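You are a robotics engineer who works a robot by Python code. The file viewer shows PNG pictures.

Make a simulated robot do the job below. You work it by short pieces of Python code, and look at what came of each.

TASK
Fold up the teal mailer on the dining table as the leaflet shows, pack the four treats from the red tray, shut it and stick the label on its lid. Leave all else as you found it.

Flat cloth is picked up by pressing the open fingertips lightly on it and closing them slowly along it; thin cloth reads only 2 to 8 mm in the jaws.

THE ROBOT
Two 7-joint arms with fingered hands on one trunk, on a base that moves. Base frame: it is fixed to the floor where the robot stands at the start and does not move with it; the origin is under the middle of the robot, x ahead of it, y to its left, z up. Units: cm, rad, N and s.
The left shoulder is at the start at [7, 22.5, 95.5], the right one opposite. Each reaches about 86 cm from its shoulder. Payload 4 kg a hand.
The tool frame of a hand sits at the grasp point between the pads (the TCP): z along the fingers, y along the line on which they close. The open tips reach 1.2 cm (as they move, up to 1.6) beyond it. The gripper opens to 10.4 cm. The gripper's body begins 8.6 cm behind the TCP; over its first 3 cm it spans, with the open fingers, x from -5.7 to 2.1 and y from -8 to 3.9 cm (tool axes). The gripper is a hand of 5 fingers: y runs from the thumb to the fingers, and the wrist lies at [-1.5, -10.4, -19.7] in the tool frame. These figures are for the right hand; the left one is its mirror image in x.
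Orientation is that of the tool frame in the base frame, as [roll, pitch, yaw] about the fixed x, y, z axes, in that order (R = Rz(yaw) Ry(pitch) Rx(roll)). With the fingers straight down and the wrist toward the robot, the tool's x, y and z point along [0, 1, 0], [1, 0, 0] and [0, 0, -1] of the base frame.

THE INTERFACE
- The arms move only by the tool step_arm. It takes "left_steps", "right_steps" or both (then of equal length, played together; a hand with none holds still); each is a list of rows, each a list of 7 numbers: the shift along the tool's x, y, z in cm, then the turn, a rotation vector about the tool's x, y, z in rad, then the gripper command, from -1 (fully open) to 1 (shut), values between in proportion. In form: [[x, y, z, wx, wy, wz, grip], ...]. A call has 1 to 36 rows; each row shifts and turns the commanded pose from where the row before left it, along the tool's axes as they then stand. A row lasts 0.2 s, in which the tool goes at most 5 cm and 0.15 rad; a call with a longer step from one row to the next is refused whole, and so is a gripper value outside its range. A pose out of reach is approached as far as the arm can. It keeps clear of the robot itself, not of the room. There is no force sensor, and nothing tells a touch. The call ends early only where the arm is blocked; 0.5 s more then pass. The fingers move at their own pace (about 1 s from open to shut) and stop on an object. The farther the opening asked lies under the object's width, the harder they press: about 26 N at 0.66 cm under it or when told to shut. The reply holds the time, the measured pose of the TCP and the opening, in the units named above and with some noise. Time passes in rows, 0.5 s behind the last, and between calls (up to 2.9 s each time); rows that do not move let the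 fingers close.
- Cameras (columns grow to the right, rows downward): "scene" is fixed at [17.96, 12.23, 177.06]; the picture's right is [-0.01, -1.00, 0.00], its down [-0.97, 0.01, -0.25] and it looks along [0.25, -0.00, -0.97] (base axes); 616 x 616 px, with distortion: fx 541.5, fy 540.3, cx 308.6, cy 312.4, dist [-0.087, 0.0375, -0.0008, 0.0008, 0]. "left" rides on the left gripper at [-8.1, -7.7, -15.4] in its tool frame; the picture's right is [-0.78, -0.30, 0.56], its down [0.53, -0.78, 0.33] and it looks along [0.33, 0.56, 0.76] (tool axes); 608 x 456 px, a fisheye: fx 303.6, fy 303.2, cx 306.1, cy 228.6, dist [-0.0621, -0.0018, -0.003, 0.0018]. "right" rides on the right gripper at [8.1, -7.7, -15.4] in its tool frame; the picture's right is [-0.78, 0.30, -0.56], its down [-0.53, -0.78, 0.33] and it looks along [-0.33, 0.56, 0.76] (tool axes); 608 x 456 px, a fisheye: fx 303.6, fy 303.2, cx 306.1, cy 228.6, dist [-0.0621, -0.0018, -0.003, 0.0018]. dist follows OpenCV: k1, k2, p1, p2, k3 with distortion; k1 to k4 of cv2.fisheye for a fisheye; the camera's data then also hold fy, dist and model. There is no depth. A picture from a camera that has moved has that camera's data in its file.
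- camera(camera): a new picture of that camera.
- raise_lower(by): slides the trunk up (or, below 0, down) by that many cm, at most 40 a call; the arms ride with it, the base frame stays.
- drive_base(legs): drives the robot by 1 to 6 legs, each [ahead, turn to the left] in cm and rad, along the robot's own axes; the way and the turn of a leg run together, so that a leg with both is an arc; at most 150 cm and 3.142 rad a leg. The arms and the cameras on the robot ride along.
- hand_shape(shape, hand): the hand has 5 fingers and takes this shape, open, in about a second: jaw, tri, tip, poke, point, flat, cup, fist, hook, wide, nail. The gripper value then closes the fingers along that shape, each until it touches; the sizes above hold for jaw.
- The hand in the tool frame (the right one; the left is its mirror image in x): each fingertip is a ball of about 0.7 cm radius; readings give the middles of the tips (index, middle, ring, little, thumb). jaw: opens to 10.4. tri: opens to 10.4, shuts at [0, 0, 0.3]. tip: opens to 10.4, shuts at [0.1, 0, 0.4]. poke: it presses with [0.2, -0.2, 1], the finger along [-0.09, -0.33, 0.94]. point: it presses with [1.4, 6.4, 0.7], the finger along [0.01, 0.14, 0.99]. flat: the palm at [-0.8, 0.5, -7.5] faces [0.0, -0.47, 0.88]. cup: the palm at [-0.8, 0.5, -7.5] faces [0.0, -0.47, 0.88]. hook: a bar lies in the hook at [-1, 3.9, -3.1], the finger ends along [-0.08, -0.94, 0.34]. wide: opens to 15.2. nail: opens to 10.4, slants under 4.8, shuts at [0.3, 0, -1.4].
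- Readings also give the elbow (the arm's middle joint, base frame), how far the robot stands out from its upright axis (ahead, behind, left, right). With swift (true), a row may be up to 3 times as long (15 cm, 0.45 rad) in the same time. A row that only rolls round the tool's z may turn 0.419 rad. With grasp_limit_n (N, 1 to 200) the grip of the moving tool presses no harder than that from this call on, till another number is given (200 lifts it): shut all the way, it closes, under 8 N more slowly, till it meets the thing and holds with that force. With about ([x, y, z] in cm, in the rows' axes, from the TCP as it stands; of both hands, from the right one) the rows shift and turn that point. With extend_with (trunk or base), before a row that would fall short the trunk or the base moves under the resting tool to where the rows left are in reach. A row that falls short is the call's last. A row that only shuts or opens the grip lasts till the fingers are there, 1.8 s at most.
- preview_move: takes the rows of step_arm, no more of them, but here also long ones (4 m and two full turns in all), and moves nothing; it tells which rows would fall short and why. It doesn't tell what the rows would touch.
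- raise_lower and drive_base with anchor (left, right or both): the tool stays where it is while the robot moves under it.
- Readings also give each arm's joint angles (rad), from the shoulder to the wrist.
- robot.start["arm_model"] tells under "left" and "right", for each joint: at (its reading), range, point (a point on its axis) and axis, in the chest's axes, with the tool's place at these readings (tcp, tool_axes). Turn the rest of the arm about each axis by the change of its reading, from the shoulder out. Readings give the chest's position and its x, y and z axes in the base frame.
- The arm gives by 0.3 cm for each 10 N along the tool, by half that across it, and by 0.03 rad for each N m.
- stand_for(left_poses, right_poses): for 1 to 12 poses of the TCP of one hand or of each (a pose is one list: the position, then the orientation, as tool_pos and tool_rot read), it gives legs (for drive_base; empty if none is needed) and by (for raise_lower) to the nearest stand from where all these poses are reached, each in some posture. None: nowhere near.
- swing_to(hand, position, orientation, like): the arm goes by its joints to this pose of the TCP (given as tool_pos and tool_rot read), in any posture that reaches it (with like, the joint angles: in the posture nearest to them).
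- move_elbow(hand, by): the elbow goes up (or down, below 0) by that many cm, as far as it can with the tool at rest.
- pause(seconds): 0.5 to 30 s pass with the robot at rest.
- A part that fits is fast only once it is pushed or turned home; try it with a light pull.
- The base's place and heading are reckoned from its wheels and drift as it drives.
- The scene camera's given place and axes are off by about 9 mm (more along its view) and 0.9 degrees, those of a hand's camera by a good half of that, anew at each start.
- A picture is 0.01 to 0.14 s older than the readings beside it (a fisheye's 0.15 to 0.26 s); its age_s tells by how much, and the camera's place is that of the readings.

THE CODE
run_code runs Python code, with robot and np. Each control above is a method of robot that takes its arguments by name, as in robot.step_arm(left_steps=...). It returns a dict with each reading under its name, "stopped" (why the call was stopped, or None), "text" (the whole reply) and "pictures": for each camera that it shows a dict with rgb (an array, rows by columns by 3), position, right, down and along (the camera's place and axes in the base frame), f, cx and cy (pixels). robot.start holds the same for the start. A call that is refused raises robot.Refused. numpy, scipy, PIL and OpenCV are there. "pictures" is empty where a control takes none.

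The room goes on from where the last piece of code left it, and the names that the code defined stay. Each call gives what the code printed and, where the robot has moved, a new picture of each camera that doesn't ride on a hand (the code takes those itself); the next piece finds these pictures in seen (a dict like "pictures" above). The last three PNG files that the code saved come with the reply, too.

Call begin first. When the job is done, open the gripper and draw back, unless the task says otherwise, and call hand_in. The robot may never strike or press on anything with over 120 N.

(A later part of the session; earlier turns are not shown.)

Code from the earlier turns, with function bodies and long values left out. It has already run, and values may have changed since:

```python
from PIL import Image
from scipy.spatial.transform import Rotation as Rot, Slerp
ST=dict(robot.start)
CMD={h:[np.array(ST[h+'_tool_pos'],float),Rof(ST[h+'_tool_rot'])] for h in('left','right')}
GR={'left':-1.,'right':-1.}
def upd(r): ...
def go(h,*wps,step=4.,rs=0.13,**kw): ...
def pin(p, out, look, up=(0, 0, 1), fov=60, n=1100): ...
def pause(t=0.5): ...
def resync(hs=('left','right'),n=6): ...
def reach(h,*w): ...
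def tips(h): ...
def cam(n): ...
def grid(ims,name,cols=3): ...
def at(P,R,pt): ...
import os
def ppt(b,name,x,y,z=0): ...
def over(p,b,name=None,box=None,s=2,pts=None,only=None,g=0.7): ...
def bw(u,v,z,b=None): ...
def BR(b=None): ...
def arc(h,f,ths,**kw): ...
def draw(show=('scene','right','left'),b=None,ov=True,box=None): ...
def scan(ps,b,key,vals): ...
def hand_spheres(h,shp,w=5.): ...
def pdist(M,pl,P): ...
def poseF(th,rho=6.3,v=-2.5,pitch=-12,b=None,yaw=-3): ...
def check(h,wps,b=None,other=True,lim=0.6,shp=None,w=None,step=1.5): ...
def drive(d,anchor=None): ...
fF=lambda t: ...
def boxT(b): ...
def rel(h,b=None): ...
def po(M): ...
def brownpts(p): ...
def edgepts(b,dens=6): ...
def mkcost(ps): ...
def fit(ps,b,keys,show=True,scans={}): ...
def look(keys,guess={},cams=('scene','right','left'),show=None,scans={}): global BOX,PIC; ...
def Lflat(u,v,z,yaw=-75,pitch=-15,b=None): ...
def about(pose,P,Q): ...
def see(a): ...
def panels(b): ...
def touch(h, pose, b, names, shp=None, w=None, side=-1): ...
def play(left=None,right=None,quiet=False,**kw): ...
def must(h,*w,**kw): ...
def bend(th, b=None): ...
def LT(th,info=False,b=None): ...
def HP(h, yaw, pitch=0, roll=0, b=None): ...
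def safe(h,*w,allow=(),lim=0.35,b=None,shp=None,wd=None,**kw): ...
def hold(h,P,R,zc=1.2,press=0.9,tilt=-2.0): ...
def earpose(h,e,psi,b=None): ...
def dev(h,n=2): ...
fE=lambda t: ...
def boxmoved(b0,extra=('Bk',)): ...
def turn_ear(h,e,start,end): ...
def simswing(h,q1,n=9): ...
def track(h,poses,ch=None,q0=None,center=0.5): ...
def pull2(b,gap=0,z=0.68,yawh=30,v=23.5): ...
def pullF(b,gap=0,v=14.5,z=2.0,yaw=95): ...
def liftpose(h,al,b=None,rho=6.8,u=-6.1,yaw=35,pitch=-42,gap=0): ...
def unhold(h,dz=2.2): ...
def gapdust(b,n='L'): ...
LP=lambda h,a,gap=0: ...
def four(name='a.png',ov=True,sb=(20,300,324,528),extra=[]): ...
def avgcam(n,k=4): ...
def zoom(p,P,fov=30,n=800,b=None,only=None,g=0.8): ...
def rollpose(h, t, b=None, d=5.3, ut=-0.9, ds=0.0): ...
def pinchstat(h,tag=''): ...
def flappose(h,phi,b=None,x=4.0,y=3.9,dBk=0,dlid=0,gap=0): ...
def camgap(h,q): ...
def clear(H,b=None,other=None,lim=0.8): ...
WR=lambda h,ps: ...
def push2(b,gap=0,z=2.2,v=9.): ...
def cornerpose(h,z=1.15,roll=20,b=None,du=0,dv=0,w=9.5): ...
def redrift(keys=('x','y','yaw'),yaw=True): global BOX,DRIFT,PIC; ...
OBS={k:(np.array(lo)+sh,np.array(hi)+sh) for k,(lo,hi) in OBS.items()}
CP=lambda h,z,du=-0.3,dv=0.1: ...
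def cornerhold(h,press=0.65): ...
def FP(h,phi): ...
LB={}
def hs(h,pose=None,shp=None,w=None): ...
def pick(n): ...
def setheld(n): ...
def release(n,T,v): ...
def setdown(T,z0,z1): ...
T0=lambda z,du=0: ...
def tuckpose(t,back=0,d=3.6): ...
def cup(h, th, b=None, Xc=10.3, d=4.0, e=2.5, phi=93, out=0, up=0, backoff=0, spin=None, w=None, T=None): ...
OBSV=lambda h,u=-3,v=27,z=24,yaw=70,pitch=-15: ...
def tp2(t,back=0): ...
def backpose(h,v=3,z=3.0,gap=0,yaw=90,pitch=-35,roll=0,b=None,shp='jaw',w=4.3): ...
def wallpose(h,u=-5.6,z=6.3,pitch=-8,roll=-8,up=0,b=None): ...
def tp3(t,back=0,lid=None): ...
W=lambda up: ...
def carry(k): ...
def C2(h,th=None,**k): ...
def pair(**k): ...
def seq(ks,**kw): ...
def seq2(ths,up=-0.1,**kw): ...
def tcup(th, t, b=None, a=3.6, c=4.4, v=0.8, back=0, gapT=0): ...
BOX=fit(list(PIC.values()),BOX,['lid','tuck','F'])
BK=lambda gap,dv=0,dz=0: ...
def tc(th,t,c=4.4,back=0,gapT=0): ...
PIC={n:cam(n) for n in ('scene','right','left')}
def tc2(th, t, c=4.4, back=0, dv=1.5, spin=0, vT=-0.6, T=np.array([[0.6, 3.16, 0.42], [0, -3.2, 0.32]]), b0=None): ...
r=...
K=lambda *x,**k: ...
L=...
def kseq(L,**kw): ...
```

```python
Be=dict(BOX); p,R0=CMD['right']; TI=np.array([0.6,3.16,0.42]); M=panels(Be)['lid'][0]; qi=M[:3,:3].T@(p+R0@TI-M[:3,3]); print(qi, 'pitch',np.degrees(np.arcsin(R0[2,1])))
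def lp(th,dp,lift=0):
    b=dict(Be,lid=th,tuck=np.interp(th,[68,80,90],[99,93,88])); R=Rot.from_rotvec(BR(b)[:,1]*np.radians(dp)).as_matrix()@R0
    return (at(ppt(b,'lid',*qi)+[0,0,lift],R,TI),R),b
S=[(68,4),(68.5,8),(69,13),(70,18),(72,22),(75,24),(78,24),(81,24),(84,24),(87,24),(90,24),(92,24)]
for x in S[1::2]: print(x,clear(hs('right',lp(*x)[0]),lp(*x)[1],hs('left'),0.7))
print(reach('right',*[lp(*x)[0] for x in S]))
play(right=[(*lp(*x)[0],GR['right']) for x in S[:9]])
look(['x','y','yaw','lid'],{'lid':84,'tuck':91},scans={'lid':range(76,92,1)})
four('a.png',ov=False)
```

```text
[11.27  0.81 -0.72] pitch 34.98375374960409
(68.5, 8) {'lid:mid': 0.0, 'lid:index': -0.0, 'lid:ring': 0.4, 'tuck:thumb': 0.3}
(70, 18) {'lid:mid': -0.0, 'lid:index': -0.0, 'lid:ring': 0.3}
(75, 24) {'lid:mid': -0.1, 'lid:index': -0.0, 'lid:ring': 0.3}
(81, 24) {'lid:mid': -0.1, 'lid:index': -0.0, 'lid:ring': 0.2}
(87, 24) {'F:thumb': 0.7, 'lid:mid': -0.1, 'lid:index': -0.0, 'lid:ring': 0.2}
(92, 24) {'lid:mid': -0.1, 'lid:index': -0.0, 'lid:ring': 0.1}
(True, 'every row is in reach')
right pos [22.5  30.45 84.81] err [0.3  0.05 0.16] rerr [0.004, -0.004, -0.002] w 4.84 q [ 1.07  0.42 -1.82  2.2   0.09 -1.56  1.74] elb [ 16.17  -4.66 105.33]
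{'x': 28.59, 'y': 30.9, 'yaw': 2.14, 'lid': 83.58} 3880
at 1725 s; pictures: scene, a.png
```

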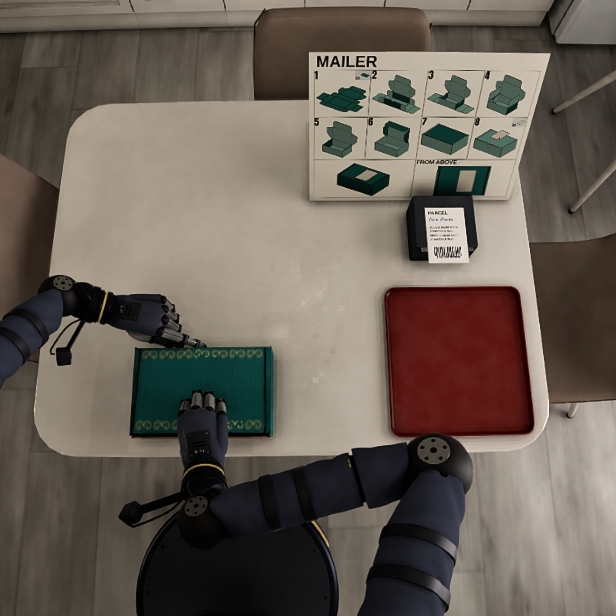

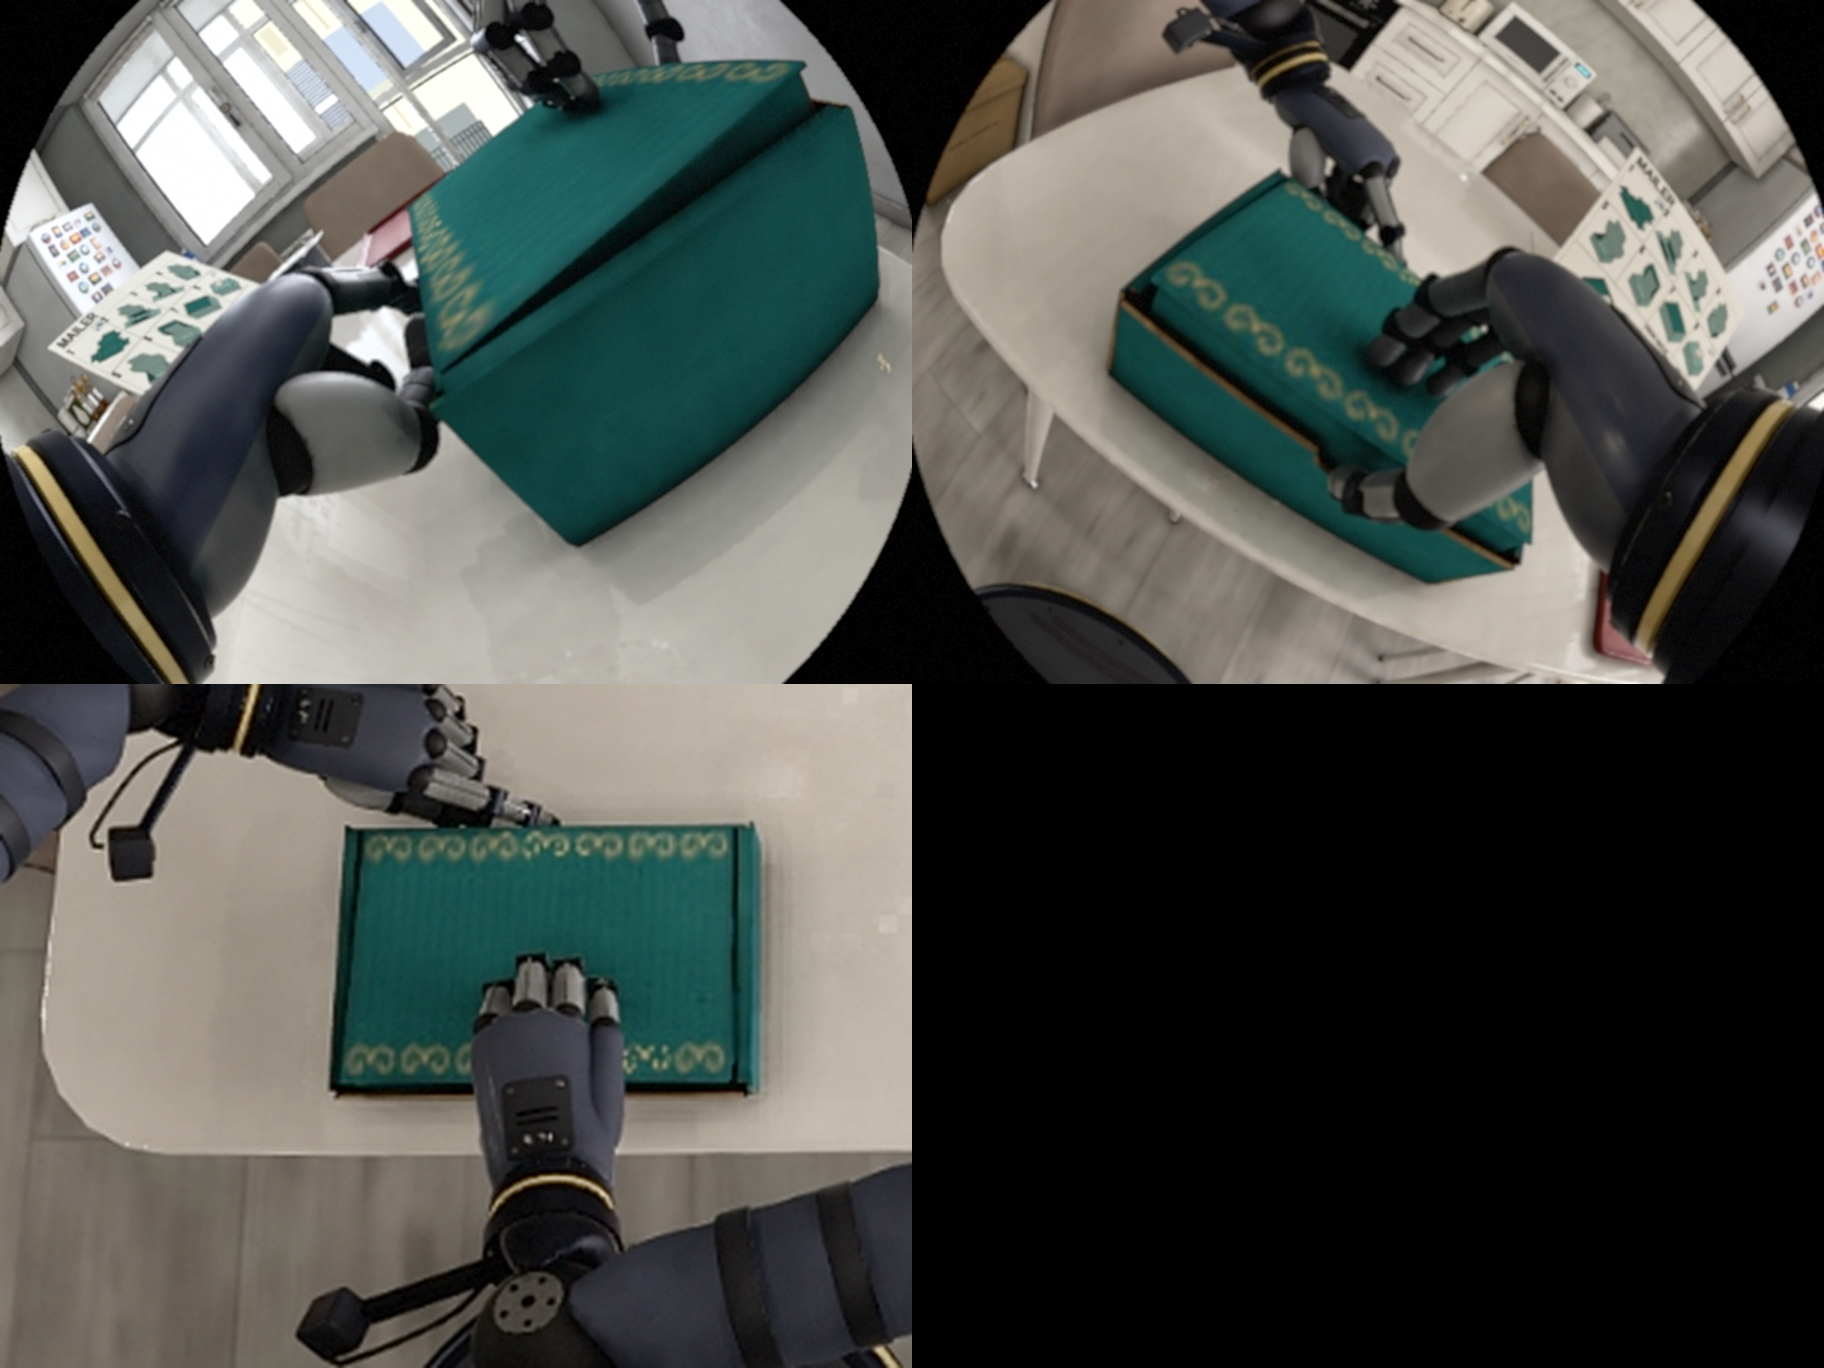

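```python
for th in (86,88,90,91.5,93):
    play(right=[(*lp(th,24)[0],GR['right'])],quiet=True); d=dev('right',3); T=(tips('right')-bw(0,0,0))@BR()
    print(th,d[1:],np.round(T[:3,2],2))
    if d[1][2]>0.45: break
look(['x','y','yaw','lid'],{'lid':90,'tuck':88},scans={'lid':np.arange(86,94,0.5)})
four('a.png',ov=False)
```

```text
86 ([0.11, 0.05, 0.15], [0.003, -0.002, -0.002]) [9.62 9.51 9.81]
88 ([0.13, 0.13, 0.06], [0.003, -0.002, -0.002]) [9.13 9.06 9.32]
90 ([0.07, -0.06, -0.02], [0.003, -0.002, -0.002]) [8.59 8.63 8.78]
91.5 ([0.03, -0.05, 0.15], [0.002, -0.004, -0.003]) [8.56 8.47 8.75]
93 ([0.05, -0.03, 0.39], [0.002, -0.009, -0.003]) [8.53 8.47 8.72]
{'x': 28.59, 'y': 30.96, 'yaw': 1.8, 'lid': 96.55} 4123
at 1736 s; pictures: scene, a.png
```

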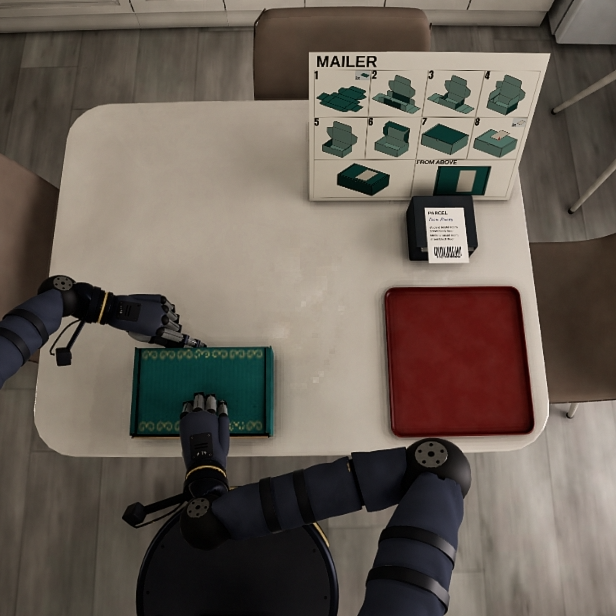

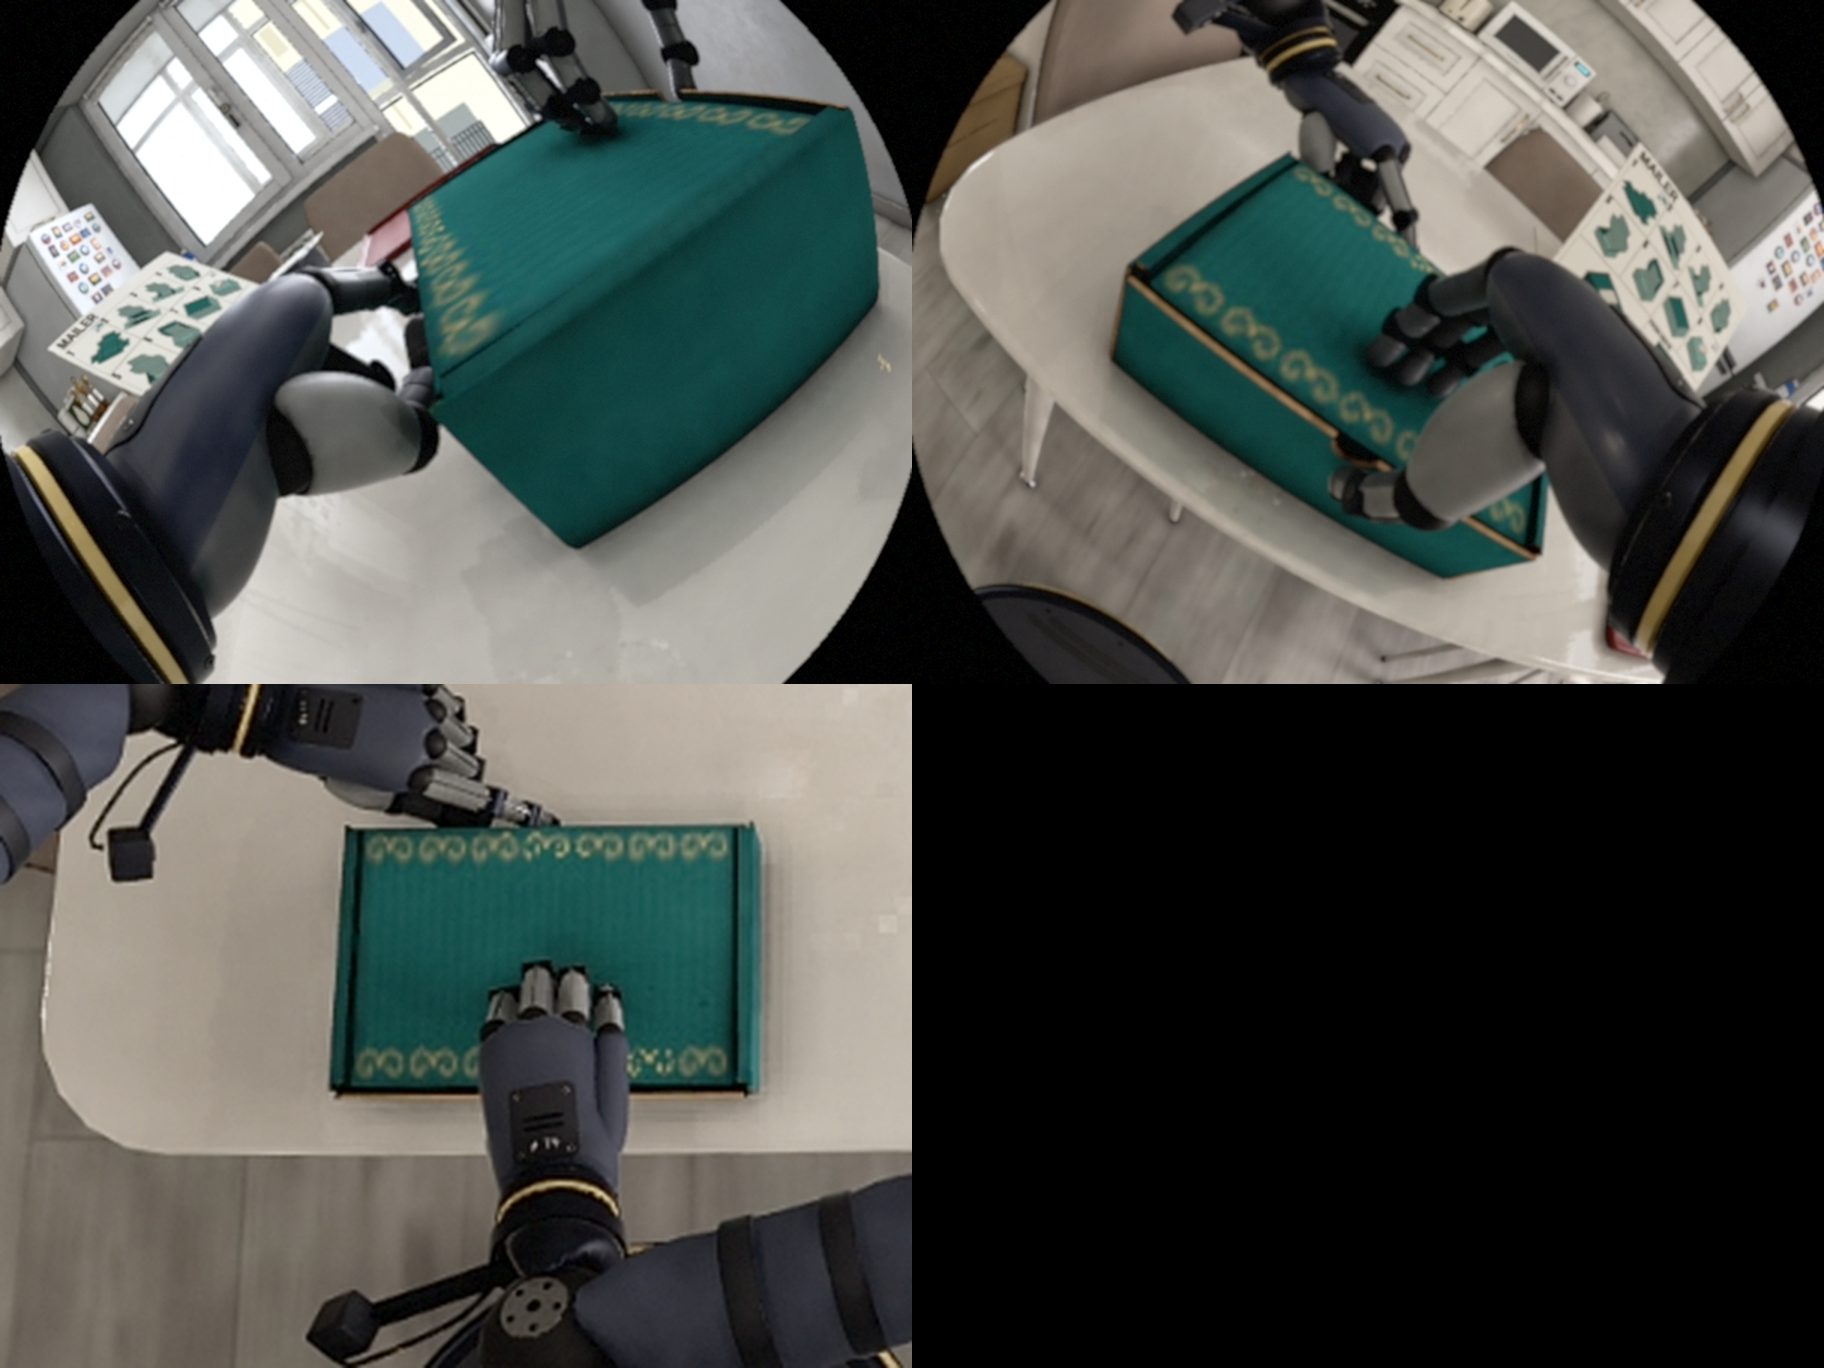

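```python
BOX['lid']=91; 
play(right=[(*lp(91,24,l)[0],GR['right']) for l in (0,0.3,0.6,1,2,3.5,5)],quiet=True)
PIC={n:cam(n) for n in ('scene','right','left')}; A1=zoom(PIC['left'],bw(-4,8,8),50,800)
pause(8)
PIC={n:cam(n) for n in ('scene','right','left')}; A2=zoom(PIC['left'],bw(-4,8,8),50,800)
grid([A1,A2],'b.png',2)
four('a.png',ov=False)
```

```text
at 1745 s; pictures: scene, b.png, a.png
```

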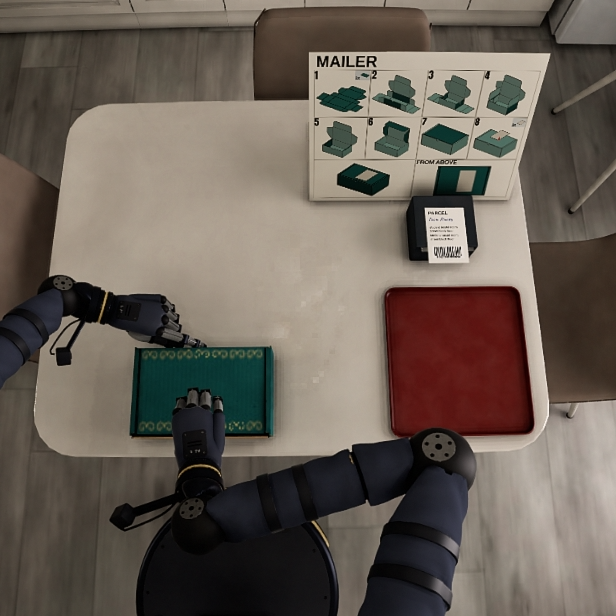

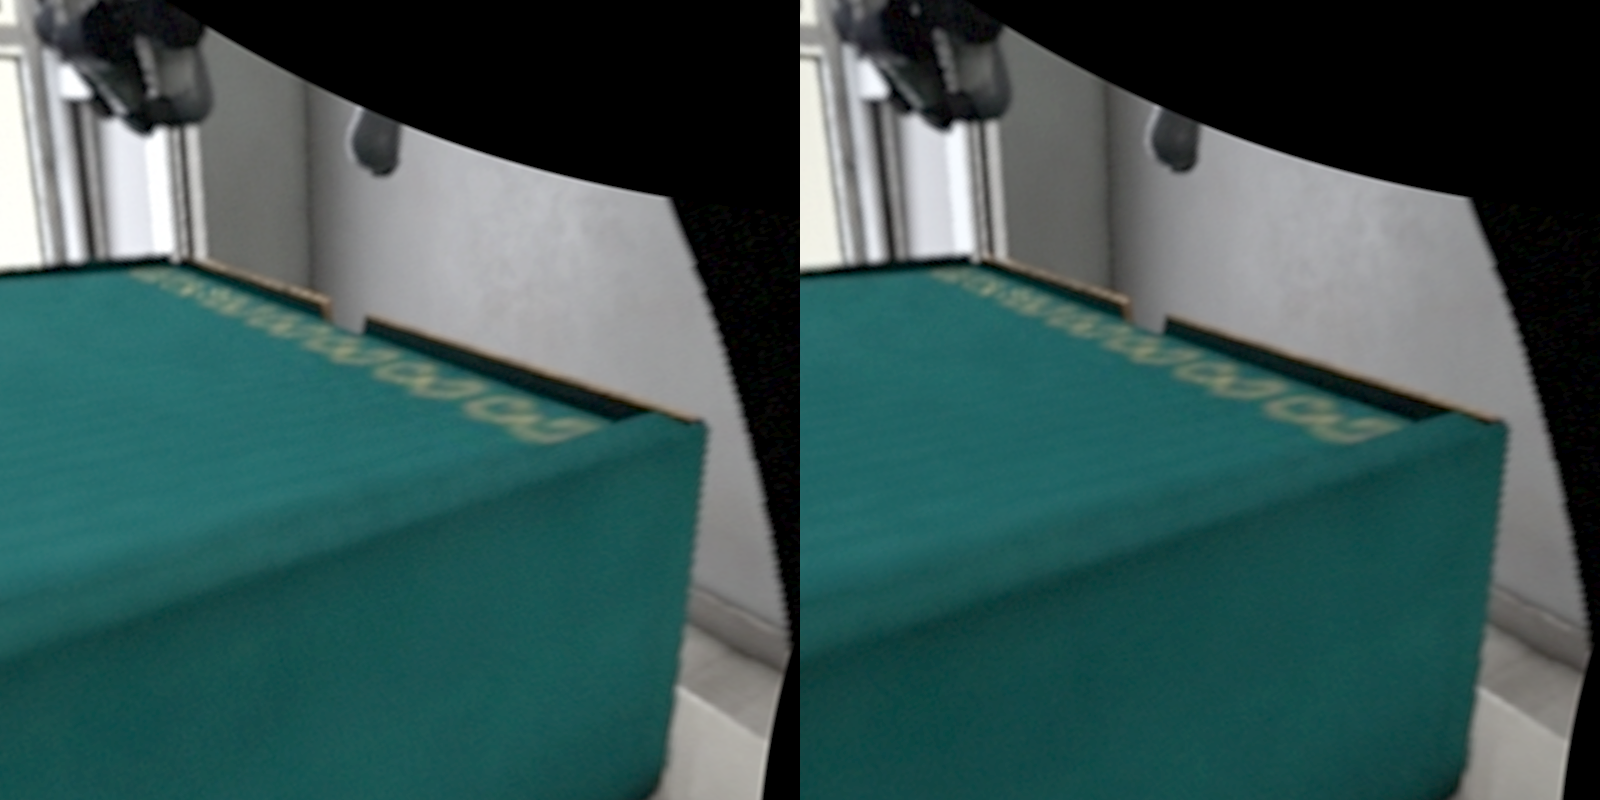

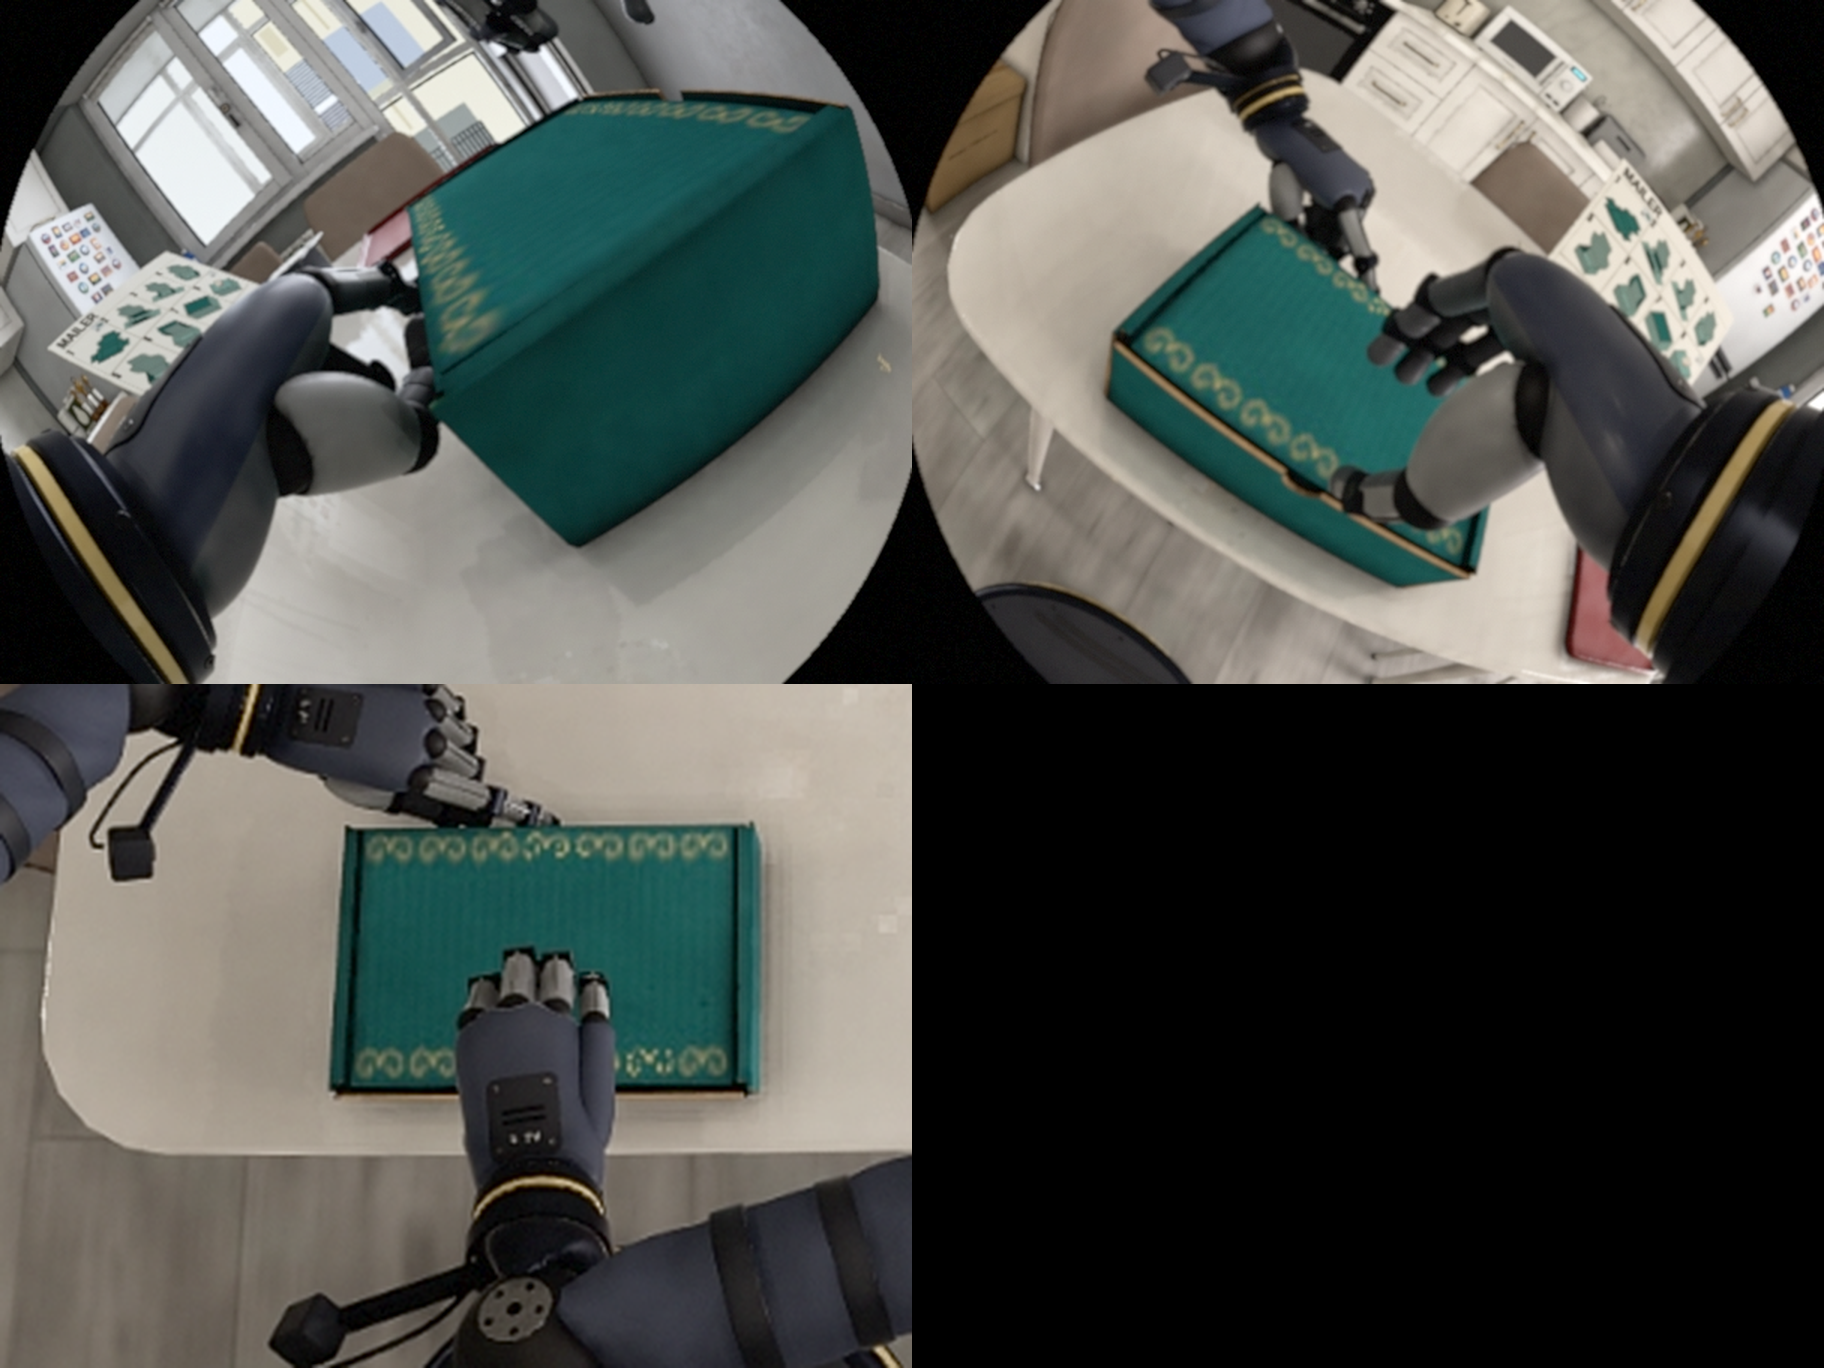

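```python
BOX.update(lid=91,tuck=88,dL=90,dR=90,F=88)
p,R=CMD['left']; must('left',(p+BR()@[1.2,0,0.3],None),(p+BR()@[1.5,6,4],None),(p+BR()@[0,12,12],None),step=3,quiet=True)
safe('left',(bw(2,24,18),HP('left',85,-22)))
safe('right',(bw(-4,-12,20),HP('right',10,-25)),quiet=True)
r=upd(robot.raise_lower(by=-5,anchor='both')); print(r['stopped'],ST['chest position']); resync(n=5)
print(OBS)
safe('right',(np.array([40,-12,96.]),HP('right',-10,-35,0,dict(yaw=0))))
PR=avgcam('right',4)
Lc=np.array([58.7,-13.9,82.4])
grid([over(PR,None,s=1.4,pts=LB),zoom(PR,Lc,36,850),zoom(PR,[74,-16,90],55,850)],'a.png',2)
```

```text
left pos [29.91 55.02 92.93] err [ 0.07  0.01 -0.12] rerr [0.0, 0.0, -0.006] w 9.58 q [ 1.67  1.17 -2.12  1.61 -0.33  0.9   1.39] elb [  3.54  81.83 121.13]
Traceback (most recent call last):
  File "code215", line 4, in <module>
    safe('right',(bw(-4,-12,20),HP('right',10,-25)),quiet=True)
    ~~~~^^^^^^^^^^^^^^^^^^^^^^^^^^^^^^^^^^^^^^^^^^^^^^^^^^^^^^^
  File "code82", line 5, in safe
    return must(h,*w,**kw)
  File "code71", line 21, in must
    if not ok: raise RuntimeError(t)
               ^^^^^^^^^^^^^^^^^^^^^
RuntimeError: right hand would fall short: row 4 (row 4: joint 4 at its end (1 is at the shoulder); short by 0.9 cm and 0.017 rad; the last pose is in reach with the trunk moved by 5.0 cm; with extend_with the robot looks for a place from which the rows are in reach)
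at 1749 s; pictures: scene
```

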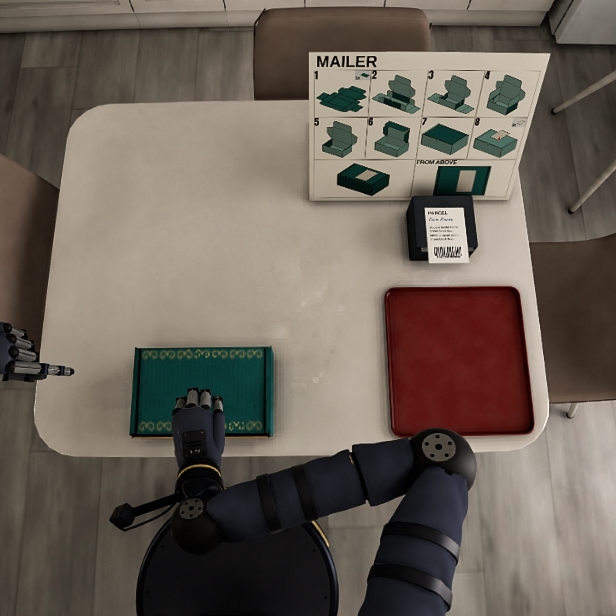

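```python
B0_=dict(yaw=0)
safe('right',(bw(6,-10,16),HP('right',10,-15)),(np.array([42,-10,95.]),HP('right',0,-35,0,B0_)))
r=upd(robot.raise_lower(by=-5,anchor='both')); print(r['stopped'],ST['chest position']); resync(n=5)
print(OBS)
PR=avgcam('right',4)
Lc=np.array([58.7,-13.9,82.4])
grid([over(PR,None,s=1.4,pts=LB),zoom(PR,Lc,36,850),zoom(PR,[74,-16,90],55,850)],'a.png',2)
```

```text
right pos [42.   -9.88 95.01] err [0.   0.12 0.01] rerr [-0.004, 0.005, 0.006] w 4.88 q [ 1.19  1.38 -1.63  1.9  -0.23 -0.53  1.78] elb [ -3.   -25.29 117.43]
None [-17.98, 29.22, 115.68]
left bias [ 0.12 -0.11  0.08]
right bias [-0.12  0.06  0.07]
{'chairL': (array([36.9, 78.1,  0. ]), array([77.4, 89.1, 88.6])), 'chairR': (array([ 24.4, -60.9,   0. ]), array([ 79.4, -43.9,  89. ])), 'stand': (array([ 67.4, -30.9,  75. ]), array([ 81.4,  14.1, 103. ])), 'disp': (array([ 52.8, -20.5,  75. ]), array([68. , -7.5, 83. ])), 'tray': (array([ 20.9, -29.9,  75. ]), array([49.9, -2.3, 78.4]))}
Traceback (most recent call last):
  File "code216", line 7, in <module>
    grid([over(PR,None,s=1.4,pts=LB),zoom(PR,Lc,36,850),zoom(PR,[74,-16,90],55,850)],'a.png',2)
          ~~~~^^^^^^^^^^^^^^^^^^^^^^
  File "code36", line 39, in over
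    for u,v in (proj(p,pts)-o+.5)*s: D.ellipse([u-4,v-4,u+4,v+4],outline=(255,0,0))
                ~~~~^^^^^^^
  File "code2", line 17, in proj
    P=np.atleast_2d(np.array(P,float))-p['position']
                    ~~~~~~~~^^^^^^^^^
TypeError: float() argument must be a string or a real number, not 'dict'
at 1756 s; pictures: scene
```

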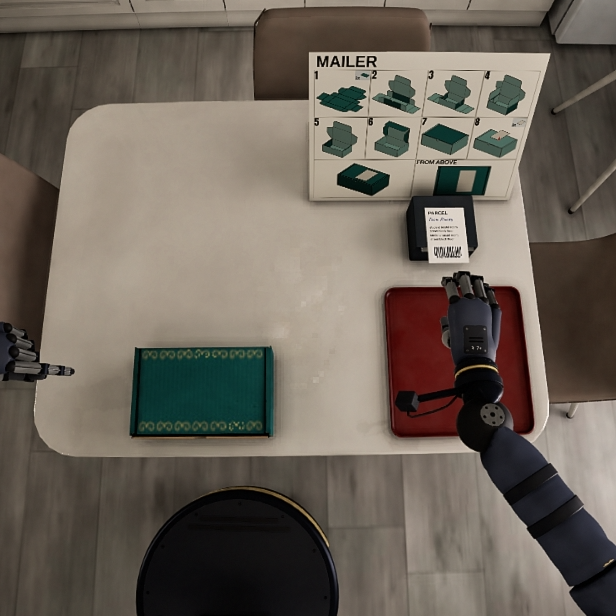

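```python
print(LB)
grid([over(PR,None,s=1.4),zoom(PR,Lc,36,850),zoom(PR,[74,-10,90],60,850)],'a.png',2)
```

```text
{'NL': array([ 52.92, -10.23,  82.56]), 'NR': array([ 53.31, -17.99,  82.52]), 'FL': array([64.19, -9.81, 82.97]), 'FR': array([ 64.62, -17.59,  82.79]), 'dispTopNL': array([56.22, -8.23, 82.49]), 'dispBotNL': array([56.22, -8.21, 75.63]), 'dispTopFL': array([66.87, -7.95, 82.35]), 'kurtcorner': array([ 44.5 , -13.23,  80.07])}
at 1756 s; pictures: a.png
```

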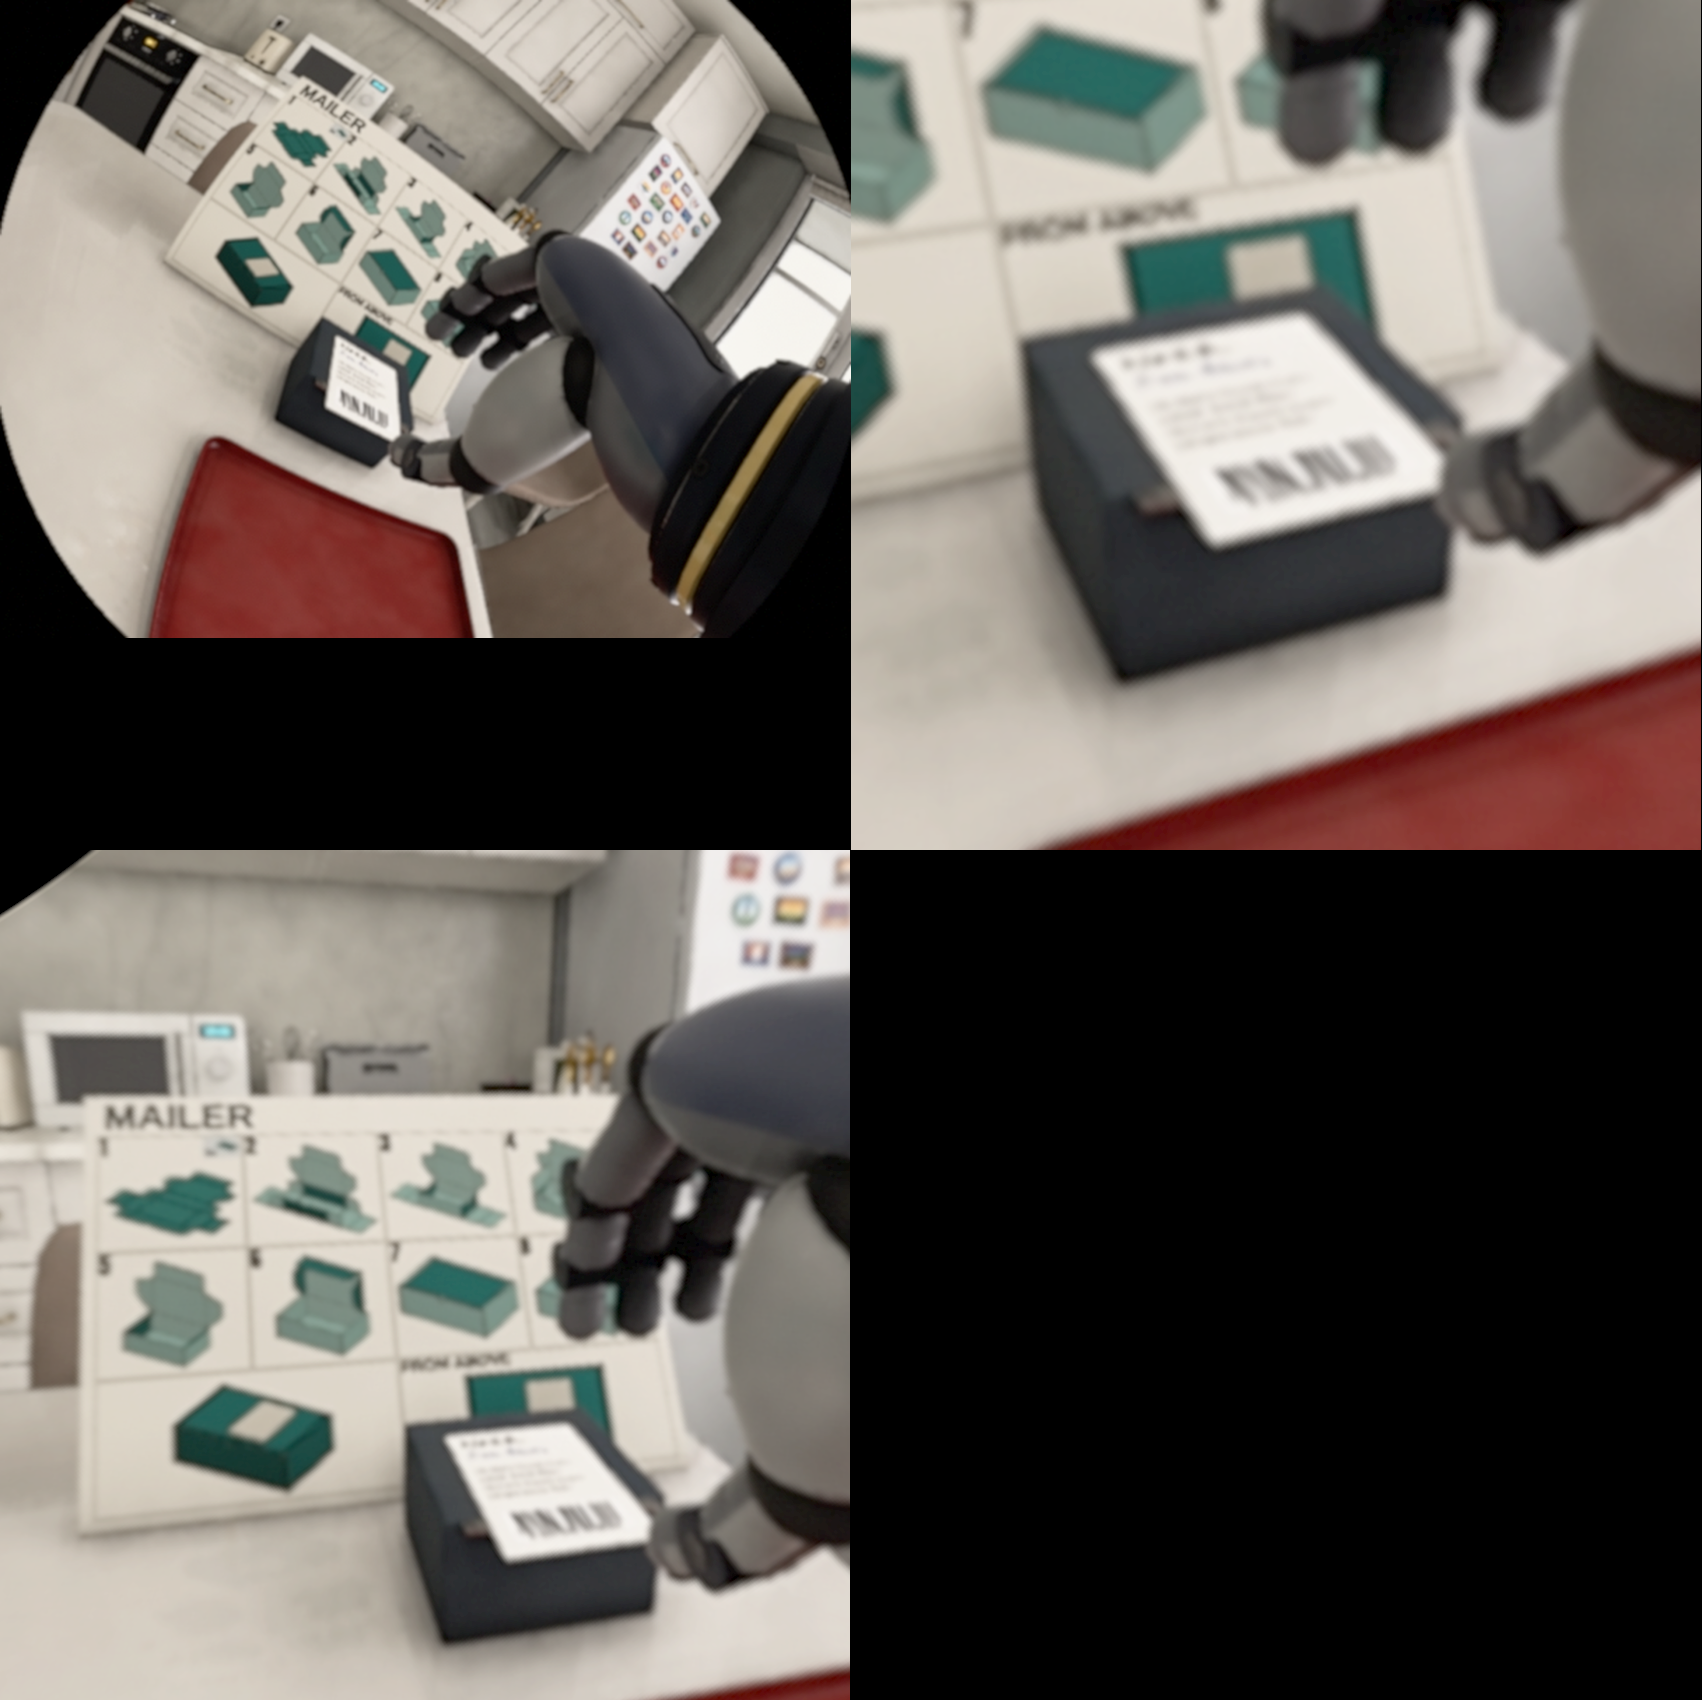

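```python
safe('right',(np.array([54,-25,99.]),HP('right',0,-18,0,B0_)))
PR2=avgcam('right',6); PS=avgcam('scene',6)
Z1=pin(PR2,'_a.png',[72,-15,82],fov=34,n=900); Z2=pin(PS,'_b.png',[73,-14,83],up=(1,0,0),fov=16,n=900); Z3=pin(PR2,'_c.png',[74,-8,88],fov=70,n=900)
for f in ('_a.png','_b.png','_c.png'): os.remove(f)
grid([Image.fromarray(Z['rgb']) for Z in (Z1,Z2,Z3)]+[over(PR2,None,s=1.45)],'a.png',2)
```

```text
right pos [ 54.01 -25.33  98.83] err [ 0.01 -0.33 -0.17] rerr [0.005, -0.008, -0.006] w 4.88 q [ 1.56  1.06 -1.63  0.92  1.81 -0.56 -0.24] elb [  7.35 -20.81 116.2 ]
at 1758 s; pictures: scene, a.png
```

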